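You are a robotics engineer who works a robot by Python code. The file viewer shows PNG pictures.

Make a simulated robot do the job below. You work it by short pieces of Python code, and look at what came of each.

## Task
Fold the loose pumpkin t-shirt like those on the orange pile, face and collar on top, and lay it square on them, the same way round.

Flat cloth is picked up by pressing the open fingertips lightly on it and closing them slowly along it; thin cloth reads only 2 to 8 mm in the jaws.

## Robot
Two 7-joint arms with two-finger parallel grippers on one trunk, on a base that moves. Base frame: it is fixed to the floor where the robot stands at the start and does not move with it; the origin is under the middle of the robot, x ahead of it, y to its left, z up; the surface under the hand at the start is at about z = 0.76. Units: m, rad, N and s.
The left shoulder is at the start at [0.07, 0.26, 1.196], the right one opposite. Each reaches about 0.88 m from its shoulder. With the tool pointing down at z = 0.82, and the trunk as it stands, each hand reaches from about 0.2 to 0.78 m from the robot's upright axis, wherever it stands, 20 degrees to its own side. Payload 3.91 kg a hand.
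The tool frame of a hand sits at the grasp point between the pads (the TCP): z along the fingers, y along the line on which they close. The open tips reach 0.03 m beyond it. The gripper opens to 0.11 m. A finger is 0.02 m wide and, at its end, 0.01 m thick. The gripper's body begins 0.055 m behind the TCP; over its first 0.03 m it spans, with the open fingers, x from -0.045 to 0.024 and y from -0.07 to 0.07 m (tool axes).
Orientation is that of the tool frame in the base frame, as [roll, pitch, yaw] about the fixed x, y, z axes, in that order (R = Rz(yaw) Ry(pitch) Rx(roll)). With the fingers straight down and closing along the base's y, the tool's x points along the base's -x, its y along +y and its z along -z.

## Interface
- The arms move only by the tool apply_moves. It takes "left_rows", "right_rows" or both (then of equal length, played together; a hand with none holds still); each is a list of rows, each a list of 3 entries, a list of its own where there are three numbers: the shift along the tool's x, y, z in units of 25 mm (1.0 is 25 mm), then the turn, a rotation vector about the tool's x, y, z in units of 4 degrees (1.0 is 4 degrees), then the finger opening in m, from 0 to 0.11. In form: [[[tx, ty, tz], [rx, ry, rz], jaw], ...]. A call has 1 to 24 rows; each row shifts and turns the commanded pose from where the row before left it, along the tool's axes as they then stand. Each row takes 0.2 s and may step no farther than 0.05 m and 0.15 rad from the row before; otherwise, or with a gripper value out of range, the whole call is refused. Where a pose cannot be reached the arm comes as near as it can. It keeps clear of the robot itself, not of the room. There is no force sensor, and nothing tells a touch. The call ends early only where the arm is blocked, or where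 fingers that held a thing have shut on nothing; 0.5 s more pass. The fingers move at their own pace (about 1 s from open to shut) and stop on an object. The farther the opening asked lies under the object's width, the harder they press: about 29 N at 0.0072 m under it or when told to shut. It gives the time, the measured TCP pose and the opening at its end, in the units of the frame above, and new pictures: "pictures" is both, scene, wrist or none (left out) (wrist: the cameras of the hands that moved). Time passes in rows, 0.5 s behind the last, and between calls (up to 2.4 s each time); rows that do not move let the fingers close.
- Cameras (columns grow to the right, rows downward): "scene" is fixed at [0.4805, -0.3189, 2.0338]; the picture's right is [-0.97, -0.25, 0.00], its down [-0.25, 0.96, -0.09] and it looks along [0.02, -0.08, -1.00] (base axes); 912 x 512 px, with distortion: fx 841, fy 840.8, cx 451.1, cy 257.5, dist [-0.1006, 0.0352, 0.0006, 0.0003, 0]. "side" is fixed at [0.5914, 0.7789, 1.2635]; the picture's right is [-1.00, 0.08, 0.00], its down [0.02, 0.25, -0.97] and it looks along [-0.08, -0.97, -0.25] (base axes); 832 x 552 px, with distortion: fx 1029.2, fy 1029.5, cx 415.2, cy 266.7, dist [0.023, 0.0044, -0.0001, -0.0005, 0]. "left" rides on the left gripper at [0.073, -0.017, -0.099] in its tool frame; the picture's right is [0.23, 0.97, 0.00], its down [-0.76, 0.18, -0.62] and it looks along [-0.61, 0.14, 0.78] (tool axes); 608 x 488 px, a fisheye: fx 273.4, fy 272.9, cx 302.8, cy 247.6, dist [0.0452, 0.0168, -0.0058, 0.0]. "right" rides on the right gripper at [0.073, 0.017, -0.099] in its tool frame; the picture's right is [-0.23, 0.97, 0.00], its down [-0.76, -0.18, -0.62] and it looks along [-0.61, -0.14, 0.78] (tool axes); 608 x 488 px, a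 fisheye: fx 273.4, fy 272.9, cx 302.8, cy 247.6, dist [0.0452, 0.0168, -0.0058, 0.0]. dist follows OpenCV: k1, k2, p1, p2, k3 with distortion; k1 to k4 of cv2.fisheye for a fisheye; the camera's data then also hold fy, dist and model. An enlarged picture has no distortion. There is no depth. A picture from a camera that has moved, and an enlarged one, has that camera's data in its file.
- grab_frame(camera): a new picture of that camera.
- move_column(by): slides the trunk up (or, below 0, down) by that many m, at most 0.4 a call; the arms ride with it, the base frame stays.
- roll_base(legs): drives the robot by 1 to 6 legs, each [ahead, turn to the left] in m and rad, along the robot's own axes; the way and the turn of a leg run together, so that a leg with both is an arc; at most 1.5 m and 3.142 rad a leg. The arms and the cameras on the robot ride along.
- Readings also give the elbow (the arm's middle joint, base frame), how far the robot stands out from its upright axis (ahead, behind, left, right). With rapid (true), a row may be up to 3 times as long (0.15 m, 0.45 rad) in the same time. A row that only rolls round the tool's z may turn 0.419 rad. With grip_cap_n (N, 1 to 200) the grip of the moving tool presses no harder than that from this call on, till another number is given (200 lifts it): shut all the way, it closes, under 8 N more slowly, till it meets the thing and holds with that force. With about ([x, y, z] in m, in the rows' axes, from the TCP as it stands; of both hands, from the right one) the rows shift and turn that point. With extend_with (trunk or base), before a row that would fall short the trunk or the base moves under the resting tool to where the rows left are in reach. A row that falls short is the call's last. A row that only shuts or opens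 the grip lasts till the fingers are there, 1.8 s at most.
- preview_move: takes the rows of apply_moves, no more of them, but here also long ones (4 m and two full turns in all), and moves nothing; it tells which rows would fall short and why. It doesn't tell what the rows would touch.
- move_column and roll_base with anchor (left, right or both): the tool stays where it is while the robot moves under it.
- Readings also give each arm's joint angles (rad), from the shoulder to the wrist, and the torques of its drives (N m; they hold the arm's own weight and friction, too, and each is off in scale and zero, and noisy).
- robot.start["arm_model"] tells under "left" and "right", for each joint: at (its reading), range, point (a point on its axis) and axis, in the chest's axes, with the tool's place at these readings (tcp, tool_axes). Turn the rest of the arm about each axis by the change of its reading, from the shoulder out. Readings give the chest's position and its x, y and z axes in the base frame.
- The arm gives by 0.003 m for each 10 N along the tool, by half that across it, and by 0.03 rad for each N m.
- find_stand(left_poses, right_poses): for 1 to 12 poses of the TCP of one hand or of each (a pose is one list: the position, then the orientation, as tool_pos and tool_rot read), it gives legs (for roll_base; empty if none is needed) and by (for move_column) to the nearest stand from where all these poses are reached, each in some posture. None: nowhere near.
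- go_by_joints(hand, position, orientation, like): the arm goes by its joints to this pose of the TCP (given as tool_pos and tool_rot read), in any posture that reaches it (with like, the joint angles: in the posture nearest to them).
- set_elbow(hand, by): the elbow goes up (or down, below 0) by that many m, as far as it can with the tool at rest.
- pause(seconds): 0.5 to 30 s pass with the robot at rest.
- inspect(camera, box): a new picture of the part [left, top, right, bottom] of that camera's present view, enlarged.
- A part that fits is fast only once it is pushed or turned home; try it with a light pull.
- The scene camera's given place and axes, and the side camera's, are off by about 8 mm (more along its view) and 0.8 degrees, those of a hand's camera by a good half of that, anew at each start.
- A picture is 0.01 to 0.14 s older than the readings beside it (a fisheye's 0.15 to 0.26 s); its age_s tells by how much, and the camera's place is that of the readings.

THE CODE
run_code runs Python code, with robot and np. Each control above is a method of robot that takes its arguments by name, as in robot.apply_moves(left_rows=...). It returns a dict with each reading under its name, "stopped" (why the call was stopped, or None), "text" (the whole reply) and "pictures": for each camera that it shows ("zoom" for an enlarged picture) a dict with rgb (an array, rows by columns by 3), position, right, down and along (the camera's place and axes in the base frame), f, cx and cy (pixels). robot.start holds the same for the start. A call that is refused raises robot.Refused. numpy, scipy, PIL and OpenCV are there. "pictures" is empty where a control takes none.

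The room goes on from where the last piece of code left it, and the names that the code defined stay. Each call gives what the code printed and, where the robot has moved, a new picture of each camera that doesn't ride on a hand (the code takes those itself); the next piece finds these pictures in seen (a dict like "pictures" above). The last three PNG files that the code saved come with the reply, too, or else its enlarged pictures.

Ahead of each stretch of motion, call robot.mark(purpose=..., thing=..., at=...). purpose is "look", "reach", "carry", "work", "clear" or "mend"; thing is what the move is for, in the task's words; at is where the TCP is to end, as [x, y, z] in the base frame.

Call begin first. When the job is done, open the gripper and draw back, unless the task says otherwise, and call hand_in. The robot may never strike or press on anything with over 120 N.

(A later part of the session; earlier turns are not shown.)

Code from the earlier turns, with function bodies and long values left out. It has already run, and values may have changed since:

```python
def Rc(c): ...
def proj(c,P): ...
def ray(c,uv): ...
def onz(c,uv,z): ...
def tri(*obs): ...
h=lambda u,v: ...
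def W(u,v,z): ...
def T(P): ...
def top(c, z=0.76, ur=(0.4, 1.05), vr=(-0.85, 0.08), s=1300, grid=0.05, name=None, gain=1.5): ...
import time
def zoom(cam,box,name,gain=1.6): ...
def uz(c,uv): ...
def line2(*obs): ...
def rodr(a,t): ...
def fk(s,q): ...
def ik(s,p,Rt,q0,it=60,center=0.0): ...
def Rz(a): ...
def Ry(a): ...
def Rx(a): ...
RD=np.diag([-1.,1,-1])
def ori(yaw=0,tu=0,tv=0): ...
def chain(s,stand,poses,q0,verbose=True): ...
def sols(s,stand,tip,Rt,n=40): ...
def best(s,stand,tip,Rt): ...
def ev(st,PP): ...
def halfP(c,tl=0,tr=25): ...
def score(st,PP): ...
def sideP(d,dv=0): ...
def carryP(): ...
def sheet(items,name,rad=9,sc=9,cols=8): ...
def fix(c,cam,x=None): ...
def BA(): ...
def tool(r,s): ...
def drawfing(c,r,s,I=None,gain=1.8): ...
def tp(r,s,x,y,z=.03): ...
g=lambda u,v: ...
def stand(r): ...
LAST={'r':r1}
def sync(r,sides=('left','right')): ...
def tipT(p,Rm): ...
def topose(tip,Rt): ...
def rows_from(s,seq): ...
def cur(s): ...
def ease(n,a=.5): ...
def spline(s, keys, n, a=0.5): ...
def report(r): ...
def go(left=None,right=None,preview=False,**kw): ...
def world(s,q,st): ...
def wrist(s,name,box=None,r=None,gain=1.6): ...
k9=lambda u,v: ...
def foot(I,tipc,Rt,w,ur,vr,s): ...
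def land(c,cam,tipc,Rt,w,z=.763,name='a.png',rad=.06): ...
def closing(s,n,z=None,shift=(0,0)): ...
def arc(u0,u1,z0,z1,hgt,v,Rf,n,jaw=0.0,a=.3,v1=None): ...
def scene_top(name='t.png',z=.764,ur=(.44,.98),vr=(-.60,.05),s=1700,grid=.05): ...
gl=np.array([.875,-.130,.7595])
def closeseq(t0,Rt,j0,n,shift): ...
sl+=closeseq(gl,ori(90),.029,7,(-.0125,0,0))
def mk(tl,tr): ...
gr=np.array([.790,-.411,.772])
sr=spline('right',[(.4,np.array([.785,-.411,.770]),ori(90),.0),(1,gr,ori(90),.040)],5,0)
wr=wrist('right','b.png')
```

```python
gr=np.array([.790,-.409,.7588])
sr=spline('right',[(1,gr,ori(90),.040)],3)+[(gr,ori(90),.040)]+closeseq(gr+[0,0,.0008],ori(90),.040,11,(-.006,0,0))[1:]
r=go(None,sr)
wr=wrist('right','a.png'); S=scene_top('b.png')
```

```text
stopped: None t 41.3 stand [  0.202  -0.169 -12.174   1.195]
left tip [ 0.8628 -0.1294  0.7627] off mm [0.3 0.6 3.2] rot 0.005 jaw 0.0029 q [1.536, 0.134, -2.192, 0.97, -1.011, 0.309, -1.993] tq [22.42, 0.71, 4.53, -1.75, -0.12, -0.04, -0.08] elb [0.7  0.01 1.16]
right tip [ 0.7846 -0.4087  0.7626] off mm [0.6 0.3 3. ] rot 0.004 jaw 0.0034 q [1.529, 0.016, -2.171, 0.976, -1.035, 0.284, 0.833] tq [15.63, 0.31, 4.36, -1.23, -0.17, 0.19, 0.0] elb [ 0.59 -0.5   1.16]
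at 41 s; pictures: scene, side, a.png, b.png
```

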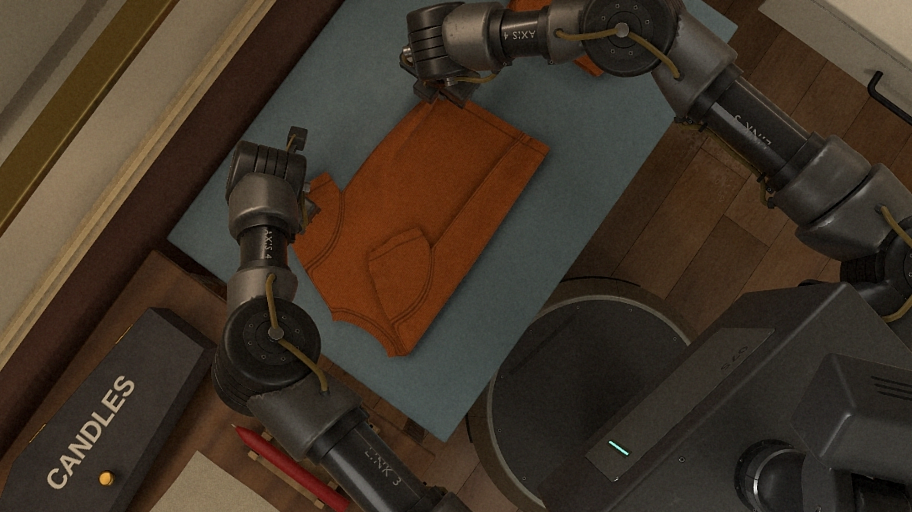

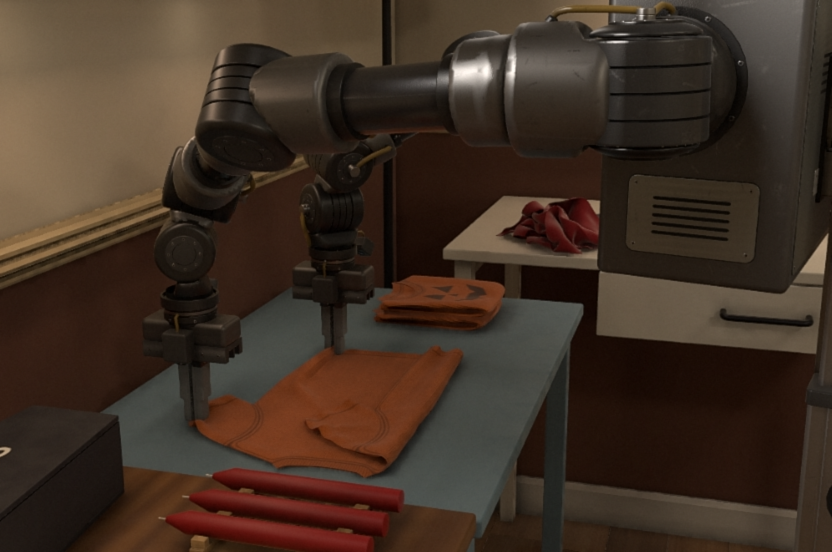

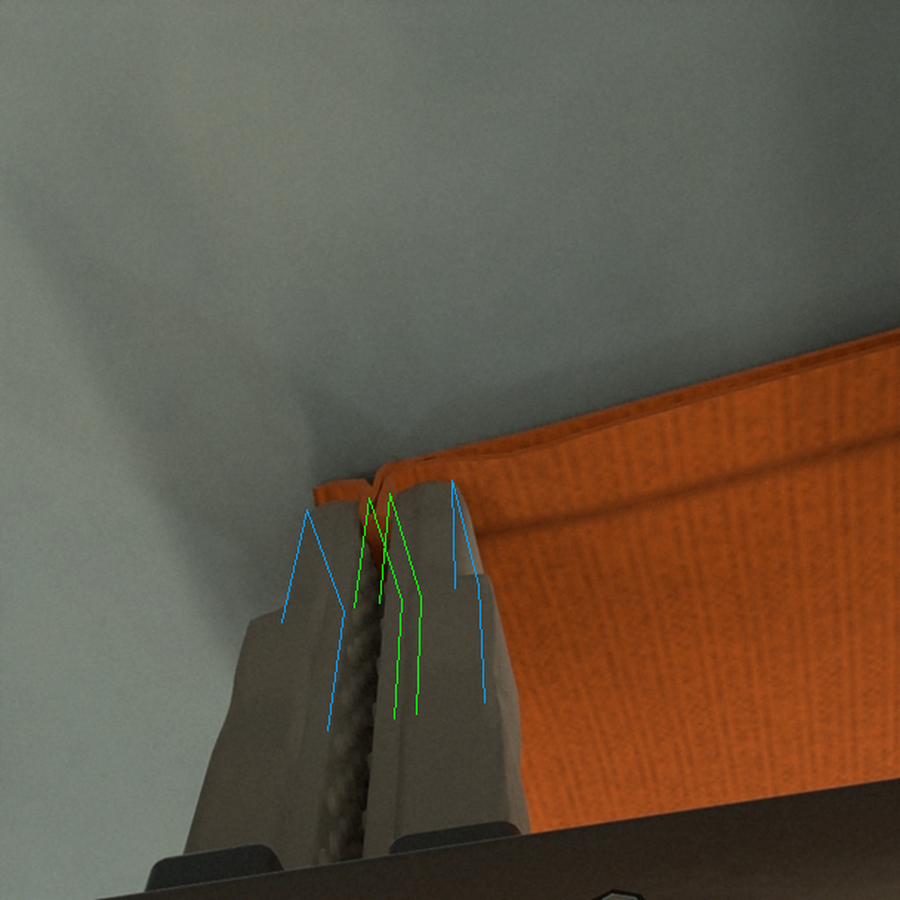

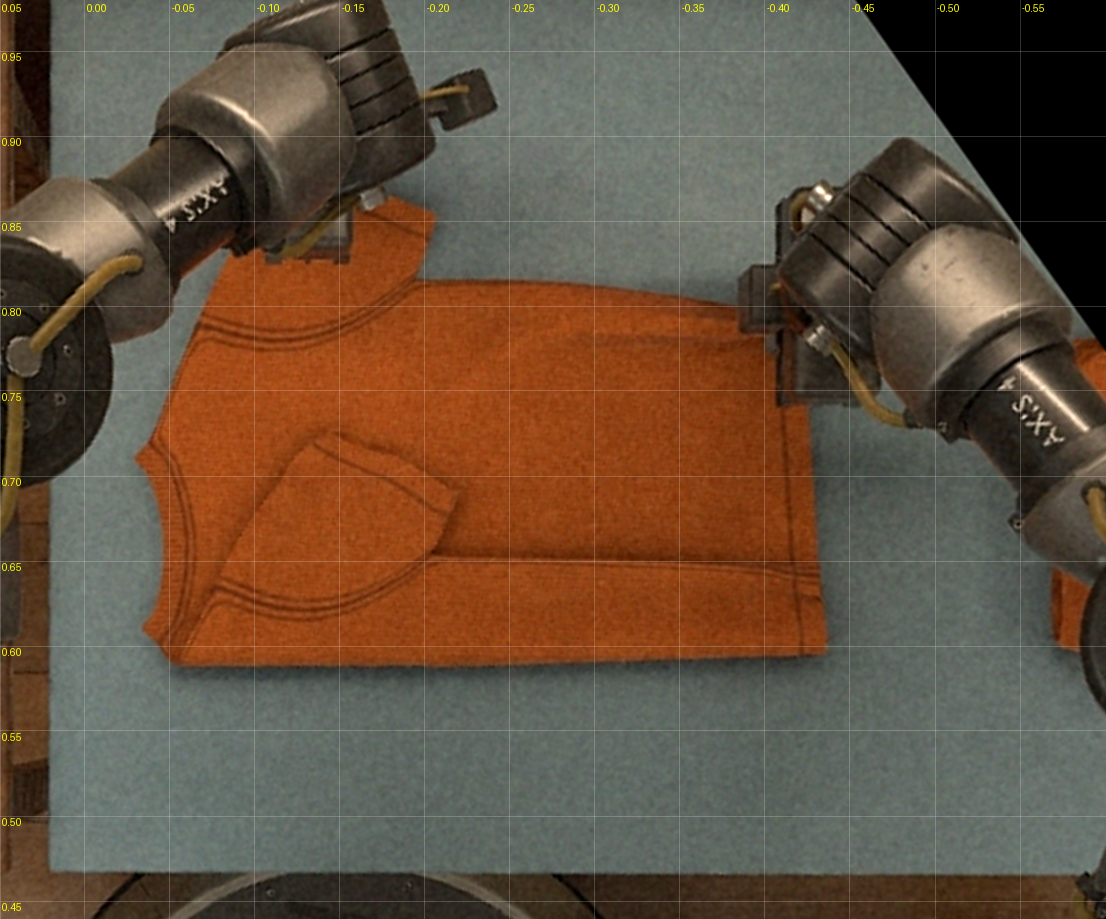

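```python
sl=arc(.8625,.663,.764,.787,.070,-.130,lambda t:ori(90+2*t,35*t),18,v1=-.138); sr=arc(.784,.735,.764,.779,.016,-.409,lambda t:ori(90+2*t,45*t),18,v1=-.411)
pv=go(sl,sr,preview=True)
if 'every row' in pv['text']:
    robot.mark(purpose='work',thing='fold the far side of the t-shirt in',at=topose(*sl[-1][:2])[0].round(3).tolist())
    r=go(sl,sr)
    S=scene_top('a.png'); wr=wrist('right','b.png',box=[220,120,400,270]); zs=zoom('side',[250,320,490,490],'c.png')
```

```text
left_rows 18 max step 0.021 0.039
right_rows 18 max step 0.007 0.050
every row is in reach
stopped: None t 45.4 stand [  0.203  -0.169 -12.174   1.195]
left tip [ 0.6631 -0.1377  0.7874] off mm [0.1 0.3 0.4] rot 0.002 jaw 0.0026 q [1.623, -0.204, -2.431, 2.173, -1.386, -0.747, -0.365] tq [18.35, 0.65, 3.88, 1.65, -1.08, -0.35, -0.04] elb [ 0.66 -0.1   1.19]
right tip [ 0.735  -0.411   0.7789] off mm [ 0.   0.  -0.1] rot 0.002 jaw 0.0034 q [1.457, 0.396, -2.194, 1.909, -0.501, -1.018, 0.897] tq [15.05, 0.76, 7.52, 1.36, 0.43, -0.39, 0.03] elb [ 0.54 -0.63  1.14]
at 46 s; pictures: scene, side, a.png, b.png, c.png
```

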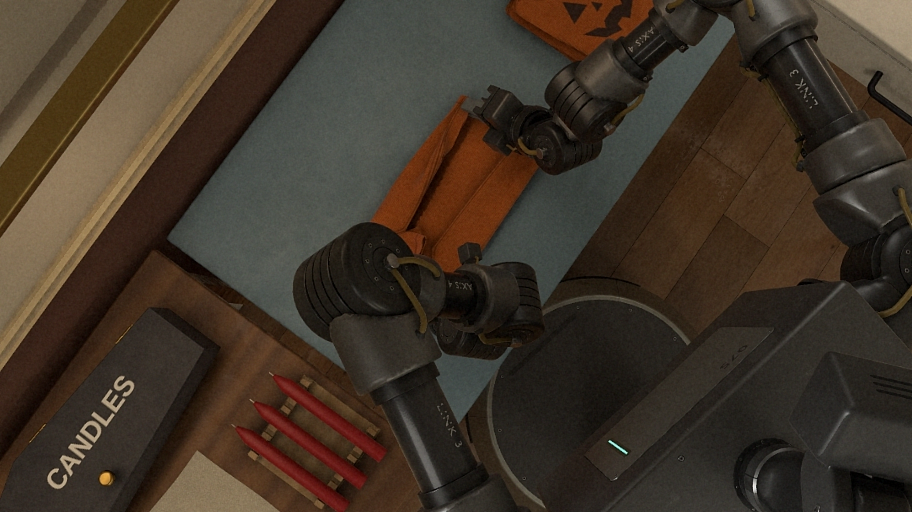

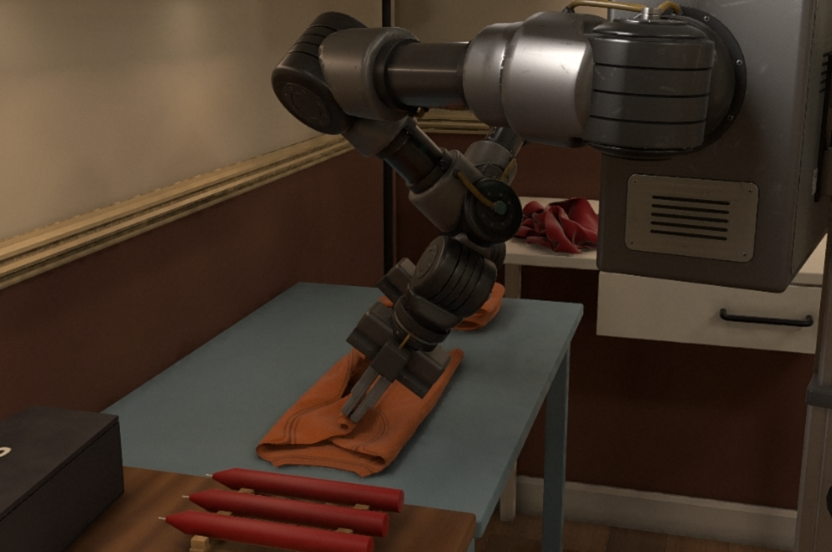

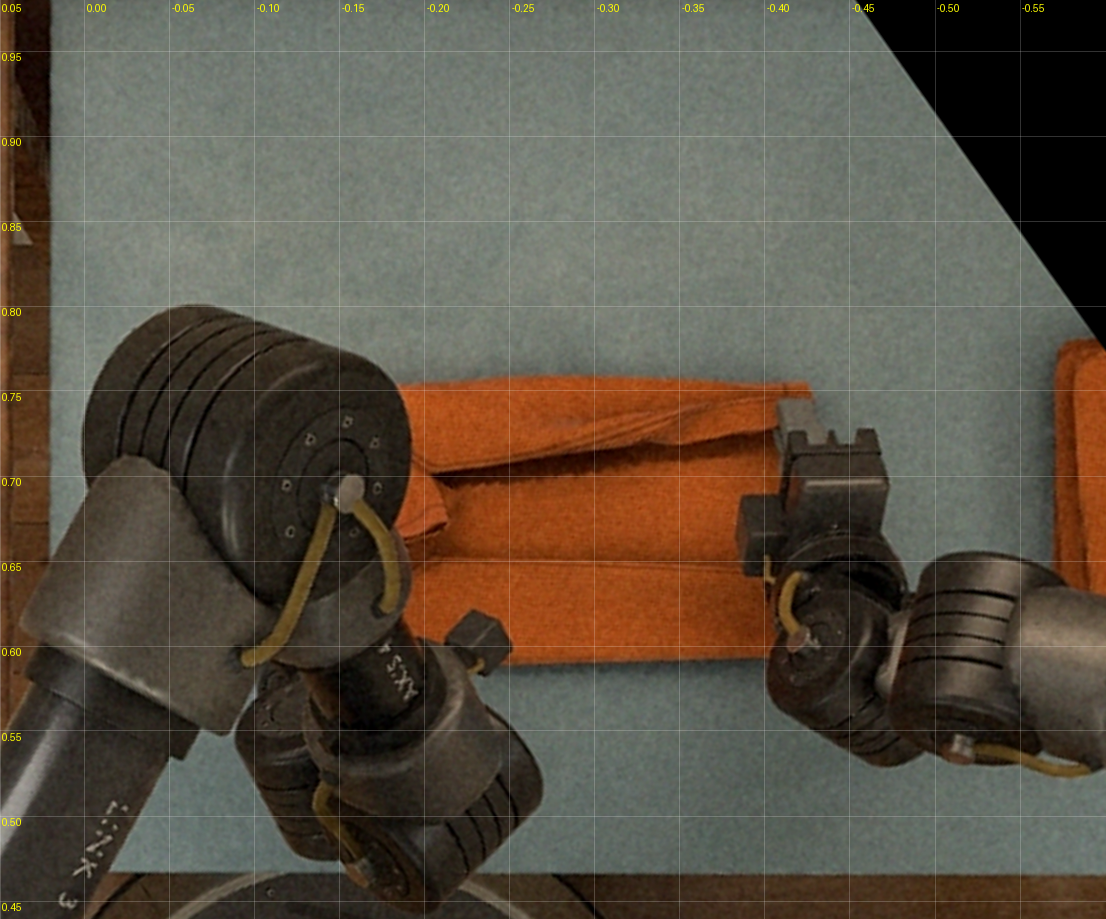

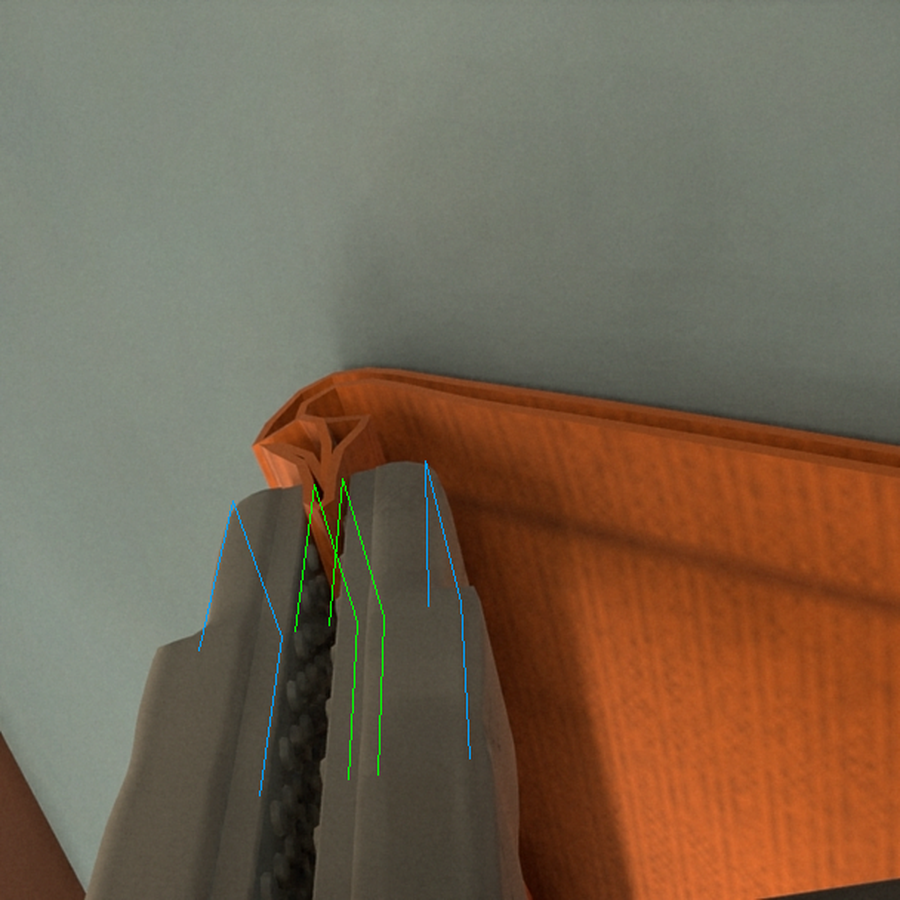

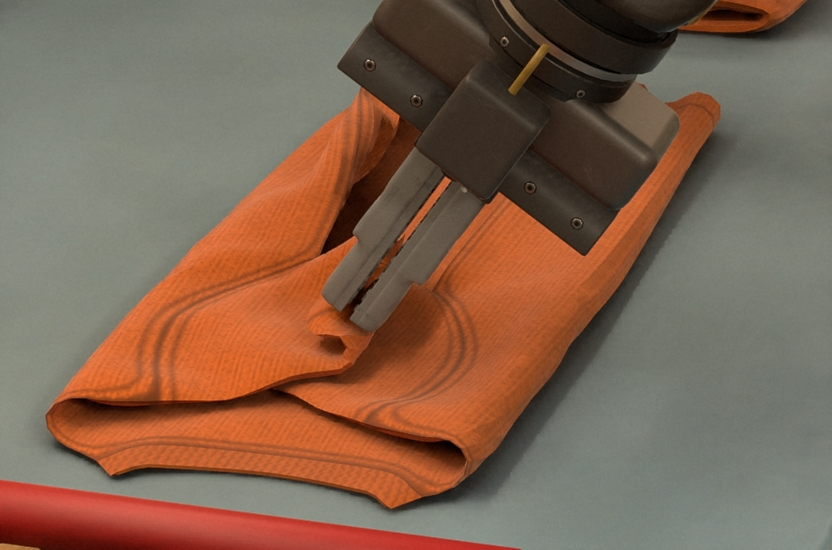

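```python
sl=spline('left',[(.35,np.array([.654,-.138,.788]),ori(92,28),.024),(.6,np.array([.634,-.139,.785]),ori(92,18),.024),(.85,np.array([.610,-.140,.785]),ori(92,10),.024),(1,np.array([.598,-.140,.792]),ori(92,6),.024)],14,0)
sr=spline('right',[(.35,np.array([.726,-.411,.779]),ori(92,33),.018),(.6,np.array([.707,-.412,.776]),ori(92,20),.018),(.85,np.array([.686,-.413,.776]),ori(92,14),.018),(1,np.array([.678,-.413,.790]),ori(92,12),.018)],14,0)
pv=go(sl,sr,preview=True)
if 'every row' in pv['text']:
    robot.mark(purpose='work',thing='let go of the far flap and stroke it flat',at=topose(*sl[-1][:2])[0].round(3).tolist())
    r=go(sl,sr)
    S=scene_top('a.png'); wr=wrist('right','b.png',box=[150,90,420,290]); zs=zoom('side',[250,320,490,490],'c.png')
```

```text
left_rows 14 max step 0.006 0.050
right_rows 14 max step 0.010 0.065
every row is in reach
stopped: None t 48.8 stand [  0.203  -0.169 -12.174   1.195]
left tip [ 0.5984 -0.1392  0.7925] off mm [0.4 0.8 0.5] rot 0.003 jaw 0.0242 q [1.667, 0.115, -2.183, 2.182, -1.073, -0.337, -0.911] tq [19.69, 1.32, 6.51, 1.13, -0.06, -0.15, -0.09] elb [0.7  0.01 1.21]
right tip [ 0.6781 -0.4126  0.7902] off mm [0.1 0.4 0.2] rot 0.002 jaw 0.0177 q [1.574, 0.337, -2.021, 1.826, -1.065, -0.305, 1.201] tq [15.61, -0.13, 8.29, 0.16, 0.03, -0.14, 0.01] elb [ 0.55 -0.61  1.18]
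at 49 s; pictures: scene, side, a.png, b.png, c.png
```

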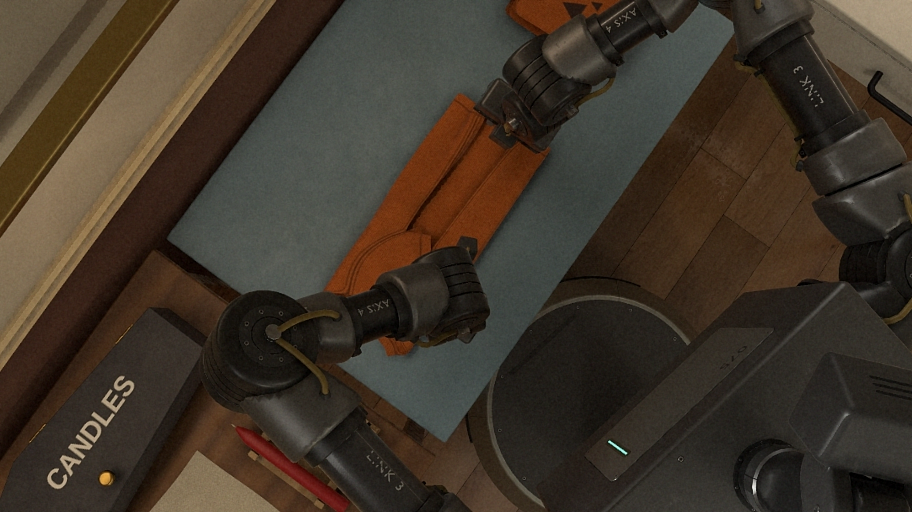

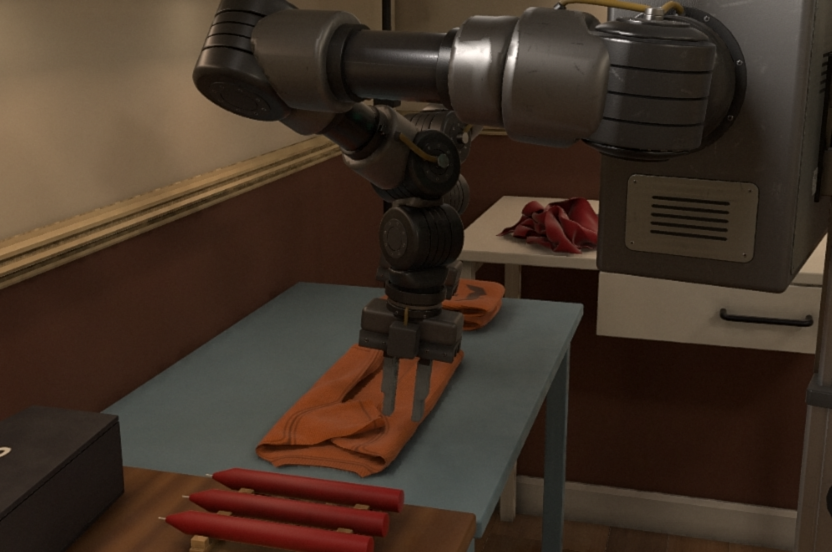

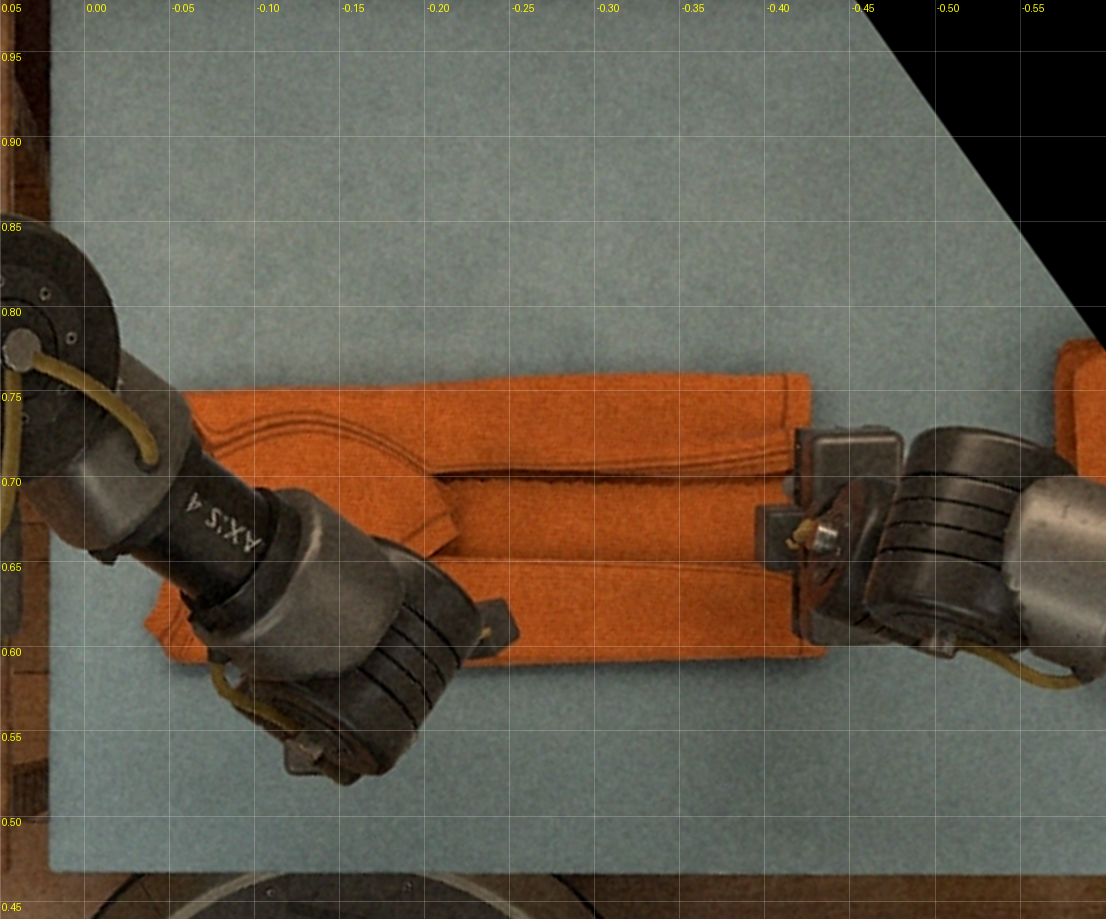

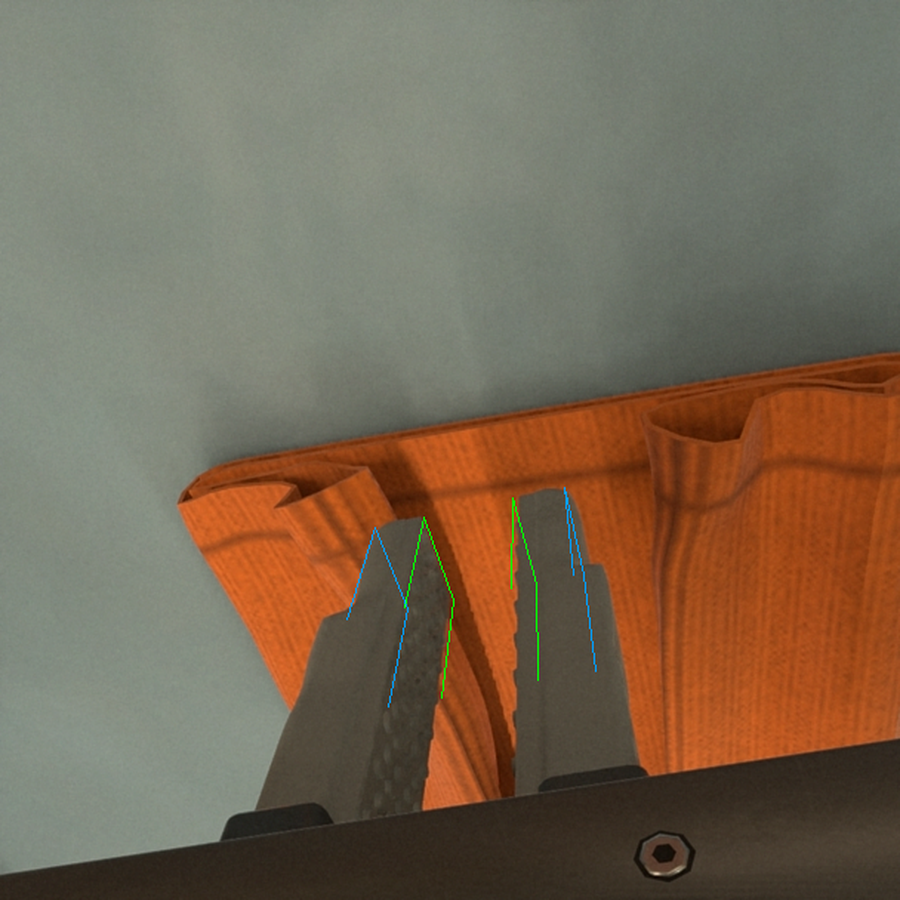

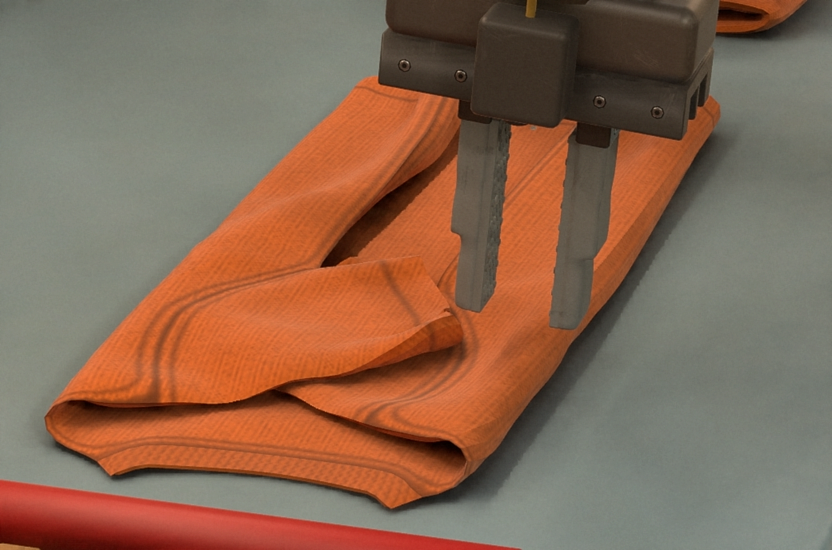

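```python
st1=stand(LAST['r']); print(st1)
def o2(tu,tv,yaw=182): return Rz(yaw-180)@Rx(tv)@Ry(-tu)@Rz(180)@RD
def row(s,st,ps): return ' '.join('%5.2f/%d'%(lambda b:(b[0],b[2]))(best(s,st,*p)) for p in ps)
for su,sv,hd in [(.203,-.169,-12),(.203,-.169,-22),(.203,-.169,-32),(.203,-.169,-42),(.25,-.195,-35),(.28,-.215,-40),(.30,-.23,-45)]:
  for cz in (1.196,1.27):
    st=(su,sv,hd,cz); print(st)
    print('  L',row('left',st,[((.735,-.07,.762),o2(0,0)),((.738,-.2,.85),o2(0,0)),((.74,-.3,.85),o2(0,10))]+[((.744,-.385,.785),o2(tu,tv)) for tu,tv in((0,0),(0,20),(0,35),(15,20),(15,35))]+[((.744,-.44,.785),o2(0,0))]))
    print('  R',row('right',st,[((.612,-.07,.762),o2(20,0)),((.615,-.2,.85),o2(20,0)),((.617,-.3,.85),o2(20,10))]+[((.62,-.385,.785),o2(tu,tv)) for tu,tv in((20,0),(20,20),(20,35),(35,20),(35,35))]+[((.62,-.44,.785),o2(20,0))]))
```

```text
(np.float64(0.202648102875518), np.float64(-0.16878825907317568), np.float64(-12.174256338074661), np.float64(1.1953))
(0.203, -0.169, -12, 1.196)
  L  0.30/5  0.31/5  0.07/2 -0.20/2 -0.93/2 -1.08/2 -0.39/2 -0.75/2 -0.68/2
  R -0.27/2  0.15/2  0.32/4  0.30/5  0.41/4  0.48/4  0.31/4  0.37/4  0.32/5
(0.203, -0.169, -12, 1.27)
  L  0.34/5  0.30/5  0.03/2 -0.32/2 -0.73/2 -1.12/2 -0.44/2 -0.84/2 -1.10/2
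  R  0.08/2  0.17/2  0.36/5  0.34/5  0.58/4  0.66/4  0.49/4  0.57/4  0.40/5
(0.203, -0.169, -22, 1.196)
  L  0.29/5  0.30/5  0.23/5  0.25/2 -0.30/2 -0.44/2  0.00/6 -0.17/2  0.00/2
  R -0.56/2  0.04/2  0.38/5  0.33/5  0.54/5  0.64/4  0.44/4  0.51/4  0.35/5
(0.203, -0.169, -22, 1.27)
  L  0.34/5  0.30/5  0.21/5  0.18/2 -0.12/2 -0.56/2  0.00/2 -0.34/2  0.00/2
  R -0.05/2  0.06/2  0.38/5  0.36/5  0.66/5  0.82/4  0.62/4  0.69/4  0.41/5
(0.203, -0.169, -32, 1.196)
  L  0.27/5  0.27/5  0.24/5  0.29/5  0.07/3  0.00/6  0.06/5  0.00/2  0.26/5
  R -0.49/2 -0.21/2  0.32/2  0.34/5  0.54/5  0.69/5  0.60/4  0.66/4  0.37/5
(0.203, -0.169, -32, 1.27)
  L  0.37/5  0.29/5  0.24/5  0.30/5  0.00/2 -0.12/2  0.04/5  0.00/2  0.28/5
  R -0.40/2 -0.11/2  0.35/2  0.37/5  0.62/5  0.74/2  0.77/4  0.84/4  0.43/5
(0.203, -0.169, -42, 1.196)
  L  0.28/5  0.22/5  0.23/5  0.30/5  0.15/5 -0.21/3  0.12/5 -0.08/3  0.29/5
  R -0.78/2 -0.58/2  0.17/2  0.26/2  0.46/2  0.55/2  0.59/2  0.67/2  0.37/5
(0.203, -0.169, -42, 1.27)
  L  0.44/5  0.27/5  0.24/5  0.32/5  0.13/5 -0.33/3  0.10/5 -0.16/3  0.31/5
  R -0.72/2 -0.42/2  0.20/2  0.29/2  0.45/2  0.51/2  0.59/2  0.64/2  0.40/2
(0.25, -0.195, -35, 1.196)
  L  0.25/5  0.25/5  0.26/5  0.30/5  0.17/5 -0.23/3  0.13/5 -0.07/2  0.30/5
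  R -0.52/2 -0.50/2  0.22/2  0.30/5  0.51/5  0.67/5  0.49/4  0.54/4  0.34/5
(0.25, -0.195, -35, 1.27)
  L  0.38/5  0.27/5  0.25/5  0.31/5  0.14/5 -0.28/3  0.09/5 -0.17/2  0.30/5
  R -0.42/2 -0.36/2  0.26/2  0.32/5  0.60/5  0.74/2  0.66/4  0.73/4  0.37/5
(0.28, -0.215, -40, 1.196)
  L  0.11/4  0.05/4  0.25/5  0.30/5  0.21/5  0.09/5  0.16/5  0.05/5  0.31/5
  R -0.63/2 -0.79/2  0.10/2  0.21/2  0.48/5  0.62/5  0.46/4  0.51/4  0.32/5
(0.28, -0.215, -40, 1.27)
  L  0.32/4  0.20/4  0.25/5  0.31/5  0.19/5  0.05/5  0.13/5  0.03/5  0.31/5
  R -0.53/2 -0.58/2  0.16/2  0.28/5  0.55/5  0.67/2  0.64/4  0.70/4  0.34/5
(0.3, -0.23, -45, 1.196)
  L  0.03/4 -0.27/3  0.22/4  0.29/5  0.23/5  0.15/5  0.18/5  0.10/5  0.30/5
  R -0.72/2 -1.01/2  0.03/2  0.11/2  0.44/2  0.59/2  0.47/4  0.52/4  0.27/2
(0.3, -0.23, -45, 1.27)
  L  0.25/4  0.06/4  0.24/5  0.31/5  0.21/5  0.11/5  0.15/5  0.06/5  0.31/5
  R -0.61/2  0.03/2  0.07/2  0.21/2  0.48/2  0.59/2  0.63/2  0.71/2  0.32/5
at 49 s; pictures: none, as the robot has not moved
```

```python
res=[];t0=time.time()
for su in (.2,.25,.3):
  for sv in np.arange(-.40,-.05,.04):
    if np.hypot(su-.489,sv+.037)<.305: continue
    for dh in (-12,-6,0,6):
      hd=np.degrees(np.arctan2(-.25-sv,.67-su))+dh
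      for cz in (1.2,1.28):
        st=(su,round(sv,2),round(hd),cz)
        a=best('right',st,(.612,-.07,.762),o2(20,0))[0]
        if a<0: continue
        b_=max(best('left',st,(.744,-.385,.785),o2(tu,20))[0] for tu in (0,12))
        res.append((round(min(a,b_),2),st,round(a,2),round(b_,2)))
res.sort(key=lambda r:-r[0])
for x in res[:10]: print(x)
print(time.time()-t0)
```

```text
(0.03, (0.3, np.float64(-0.28), -1, 1.28), 0.03, 0.03)
(-0.09, (0.25, np.float64(-0.24), -7, 1.2), 0.03, -0.09)
(-0.1, (0.25, np.float64(-0.24), -7, 1.28), 0.04, -0.1)
(-0.13, (0.3, np.float64(-0.36), 17, 1.28), 0.03, -0.13)
(-0.17, (0.3, np.float64(-0.32), 11, 1.28), 0.05, -0.17)
(-0.22, (0.3, np.float64(-0.28), 5, 1.28), 0.07, -0.22)
(-0.26, (0.25, np.float64(-0.32), 9, 1.2), 0.03, -0.26)
(-0.26, (0.3, np.float64(-0.32), 11, 1.2), 0.04, -0.26)
(-0.27, (0.2, np.float64(-0.2), -12, 1.28), 0.04, -0.27)
(-0.27, (0.25, np.float64(-0.32), 9, 1.28), 0.03, -0.27)
9.059240818023682
at 49 s; pictures: none, as the robot has not moved
```

```python
def appr(tu,zz_=.790):
    gl=np.array([.736,-.071,zz_]); gr=np.array([.604+.01*np.sin(np.radians(tu))*2,-.072,zz_+.003])
    sl=spline('left',[(.45,np.array([.69,-.095,.815]),ori(140,0),.04),(.85,gl+[0,0,.006],o2(0,-3),.046),(1,gl,o2(0,-3),.046)],19,.3)
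    sr=spline('right',[(.5,np.array([.64,-.25,.825]),ori(137,tu*.8),.035),(1,gr,o2(tu,-3),.046)],19,.5)
    return sl,sr
for tu in (10,15,20):
    print(tu); go(*appr(tu),preview=True)
for hd in (-12,-6,0):
  for cz in (1.196,1.24,1.28,1.32):
    st=(.203,-.169,hd,cz); print(st,row('right',st,[((.61,-.072,.762),o2(tu,-3)) for tu in (10,15,20)]),row('left',st,[((.736,-.071,.762),o2(0,-3)),((.74,-.26,.83),o2(0,5))]))
```

```text
10
left_rows 19 max step 0.013 0.112
right_rows 19 max step 0.023 0.104
right hand would fall short: row 17, 18, 19 (row 17: joint 2, 5 at its end (1 is at the shoulder); short by 0.019 m and 0.07 rad; no clear posture reaches the last pose from here; it does with the tool turned by [-0.175, -0.489, 0.035] rad about the base axes; with extend_with the robot looks for a place from which the rows are in reach)
15
left_rows 19 max step 0.013 0.112
right_rows 19 max step 0.023 0.104
right hand would fall short: row 16, 17, 18, 19 (row 16: joint 2, 5 at its end (1 is at the shoulder); short by 0.005 m and 0.017 rad; no clear posture reaches the last pose from here; with extend_with the robot looks for a place from which the rows are in reach)
20
left_rows 19 max step 0.013 0.112
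right_rows 19 max step 0.023 0.105
right hand would fall short: row 16, 17, 18, 19 (row 16: joint 2, 5 at its end (1 is at the shoulder); short by 0.011 m and 0.035 rad; no clear posture reaches the last pose from here; with extend_with the robot looks for a place from which the rows are in reach)
(0.203, -0.169, -12, 1.196) -0.38/2 -0.38/2 -0.39/2  0.33/5  0.25/5
(0.203, -0.169, -12, 1.24) -0.33/2 -0.29/2  0.03/2  0.35/5  0.24/5
(0.203, -0.169, -12, 1.28)  0.03/2  0.05/2  0.08/2  0.37/5  0.23/5
(0.203, -0.169, -12, 1.32)  0.03/2  0.05/2  0.08/2  0.41/5  0.22/5
(0.203, -0.169, -6, 1.196) -0.14/2 -0.17/2 -0.21/2  0.33/5  0.13/2
(0.203, -0.169, -6, 1.24) -0.10/2 -0.10/2  0.14/2  0.34/5  0.12/2
(0.203, -0.169, -6, 1.28) -0.04/2  0.11/2  0.15/2  0.36/5  0.09/2
(0.203, -0.169, -6, 1.32)  0.07/2  0.12/2  0.16/2  0.39/5  0.08/2
(0.203, -0.169, 0, 1.196)  0.03/2  0.03/2 -0.04/2  0.32/5 -0.12/2
(0.203, -0.169, 0, 1.24)  0.05/2  0.04/2  0.20/6  0.33/5 -0.16/2
(0.203, -0.169, 0, 1.28)  0.08/2  0.07/2  0.23/2  0.34/5 -0.20/2
(0.203, -0.169, 0, 1.32)  0.12/2  0.18/2  0.23/2  0.37/5 -0.41/2
at 49 s; pictures: scene, side
```

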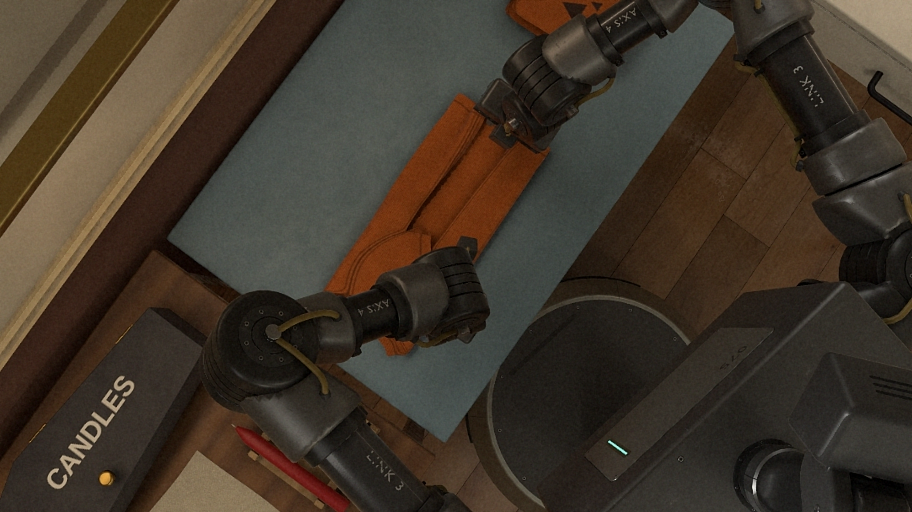

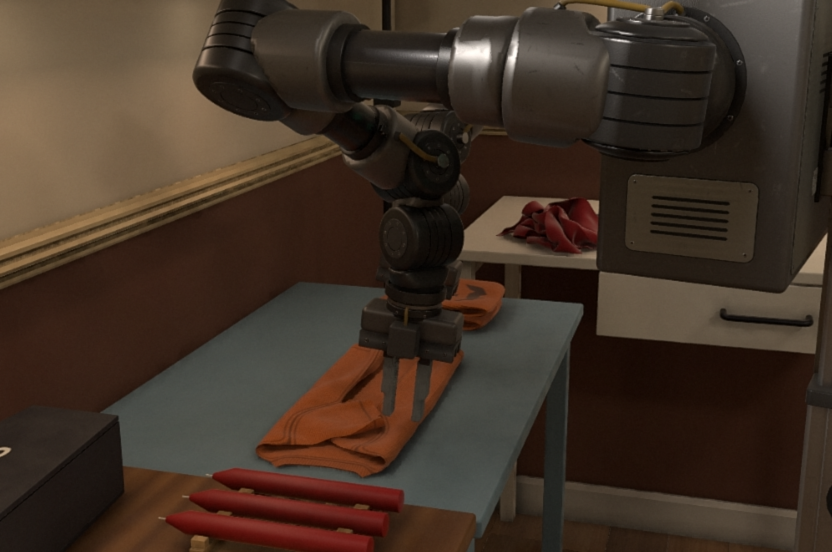

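```python
vs_=(-.072,-.12,-.18,-.22,-.25,-.28,-.31)
for cz in (1.25,1.29):
  for hd in (-3,-6,-30,-35,-40):
    st=(.203,-.169,hd,cz); print(st)
    print('  L',row('left',st,[((.738,v,.762 if v>-.08 else .825),o2(0,0)) for v in vs_]+[((.744,-.38,.787),o2(0,tv)) for tv in (10,20,28)]+[((.744,-.44,.785),o2(0,0))]))
    print('  R',row('right',st,[((.612,v,.762 if v>-.08 else .825),o2(20,0)) for v in vs_]+[((.62,-.38,.787),o2(20,tv)) for tv in (10,20,28)]))
```

```text
(0.203, -0.169, -3, 1.25)
  L  0.31/5  0.30/5  0.28/5  0.25/2  0.16/2  0.05/2 -0.16/2 -1.02/2 -1.20/2 -1.37/2 -1.15/2
  R  0.19/2  0.09/2  0.21/5  0.22/5  0.23/5  0.24/5  0.24/5  0.38/4  0.40/4  0.44/4
(0.203, -0.169, -6, 1.25)
  L  0.32/5  0.30/5  0.29/5  0.28/5  0.24/2  0.14/2  0.03/2 -0.84/2 -1.03/2 -1.22/2 -1.37/2
  R  0.16/2  0.05/2  0.18/2  0.22/5  0.24/5  0.25/5  0.25/5  0.43/4  0.44/4  0.48/4
(0.203, -0.169, -30, 1.25)
  L  0.33/5  0.28/5  0.29/5  0.30/5  0.30/5  0.30/5  0.30/5  0.19/5 -0.10/3 -0.40/3  0.24/2
  R -0.33/2 -0.52/2 -0.16/2  0.03/2  0.10/2  0.18/2  0.25/2  0.48/5  0.60/5  0.68/5
(0.203, -0.169, -35, 1.25)
  L  0.35/5  0.27/5  0.28/5  0.29/5  0.30/5  0.30/5  0.30/5  0.21/5  0.14/5 -0.32/3  0.28/5
  R -0.49/2 -0.73/2 -0.31/2 -0.06/2  0.04/2  0.12/2  0.19/2  0.46/5  0.58/5  0.65/2
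(0.203, -0.169, -40, 1.25)
  L  0.37/5  0.26/5  0.27/5  0.28/5  0.29/5  0.29/5  0.30/5  0.23/5  0.13/5 -0.06/3  0.30/5
  R -0.65/2 -0.46/2 -0.46/2 -0.22/2 -0.04/2  0.05/2  0.13/2  0.41/2  0.49/2  0.54/2
(0.203, -0.169, -3, 1.29)
  L  0.33/5  0.30/5  0.28/5  0.23/2  0.14/2  0.00/2 -0.39/2 -1.00/2 -1.22/2 -1.41/2 -1.29/2
  R  0.20/2  0.12/2  0.20/5  0.21/5  0.22/5  0.23/5  0.24/5  0.49/4  0.51/4  0.55/4
(0.203, -0.169, -6, 1.29)
  L  0.33/5  0.30/5  0.29/5  0.27/5  0.22/2  0.12/2  0.00/2 -0.81/2 -1.06/2 -1.25/2 -1.68/2
  R  0.17/2  0.09/2  0.20/5  0.22/5  0.23/5  0.24/5  0.25/5  0.53/4  0.55/4  0.58/4
(0.203, -0.169, -30, 1.29)
  L  0.39/5  0.31/5  0.31/5  0.31/5  0.31/5  0.31/5  0.31/5  0.20/2  0.00/2  0.00/2  0.16/2
  R -0.33/2 -0.03/2 -0.05/2  0.07/2  0.14/2  0.21/2  0.28/5  0.54/5  0.66/5  0.74/2
(0.203, -0.169, -35, 1.29)
  L  0.41/5  0.30/5  0.31/5  0.31/5  0.31/5  0.31/5  0.31/5  0.20/5  0.00/5  0.00/2  0.30/5
  R -0.50/2 -0.21/2 -0.18/2  0.03/2  0.08/2  0.16/2  0.22/2  0.51/2  0.58/2  0.63/2
(0.203, -0.169, -40, 1.29)
  L  0.46/5  0.31/5  0.30/5  0.31/5  0.31/5  0.31/5  0.31/5  0.23/5  0.13/5 -0.22/3  0.31/5
  R -0.64/2 -0.37/2 -0.04/2 -0.12/2  0.03/2  0.10/2  0.16/2  0.41/2  0.48/2  0.52/2
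at 49 s; pictures: none, as the robot has not moved
```

```python
robot.mark(purpose='reach',thing='shoulders of the t-shirt',at=topose([.736,-.071,.79],o2(0,-3))[0].round(3).tolist())
r=robot.move_column(by=0.065); 
r=robot.roll_base(legs=[[0,float(np.radians(7.5))]]); sync(r); LAST['r']=r; report(r)
def appr(tu,zz_=.790):
    gl=np.array([.736,-.071,zz_]); gr=np.array([.604+.01*np.sin(np.radians(tu))*2,-.072,zz_+.003])
    sl=spline('left',[(.5,np.array([.70,-.078,.83]),ori(145,0),.04),(1,gl,o2(0,-3),.046)],18,.3)
    sr=spline('right',[(.5,np.array([.65,-.21,.825]),ori(140,tu*.9),.035),(1,gr,o2(tu,-3),.046)],18,.5)
    return sl,sr
for tu in (15,20):
    print(tu); go(*appr(tu),preview=True)
S=scene_top('a.png',z=.768); zs=zoom('side',[240,400,420,500],'b.png')
```

```text
stopped: None t 51.8 stand [ 0.203 -0.17  -4.783  1.259]
left tip [ 0.5908 -0.0895  0.8574] off mm [0. 0. 0.] rot 0.000 jaw 0.0242 q [1.677, 0.108, -2.196, 2.185, -1.058, -0.335, -0.904] tq [19.49, 0.7, 6.08, 1.02, -0.16, -0.17, -0.04] elb [0.67 0.07 1.28]
right tip [ 0.706  -0.3501  0.8545] off mm [0. 0. 0.] rot 0.000 jaw 0.0177 q [1.585, 0.332, -2.035, 1.826, -1.054, -0.3, 1.204] tq [15.59, 0.11, 8.26, 0.56, 0.14, -0.15, -0.02] elb [ 0.61 -0.56  1.25]
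15
left_rows 18 max step 0.015 0.103
right_rows 18 max step 0.021 0.103
right hand would fall short: row 18 (row 18: the arm would meet the robot's body; short by 0.004 m and 0.017 rad; no clear posture reaches the last pose from here; with extend_with the robot looks for a place from which the rows are in reach)
20
left_rows 18 max step 0.015 0.103
right_rows 18 max step 0.021 0.104
right hand would fall short: row 18 (row 18: the arm would meet the robot's body; short by 0.008 m and 0.035 rad; no clear posture reaches the last pose from here; it does with the base -0.2 m ahead and 0.0 to the left and the trunk moved by -0.15; with extend_with the robot looks for a place from which the rows are in reach)
at 52 s; pictures: scene, side, a.png, b.png
```

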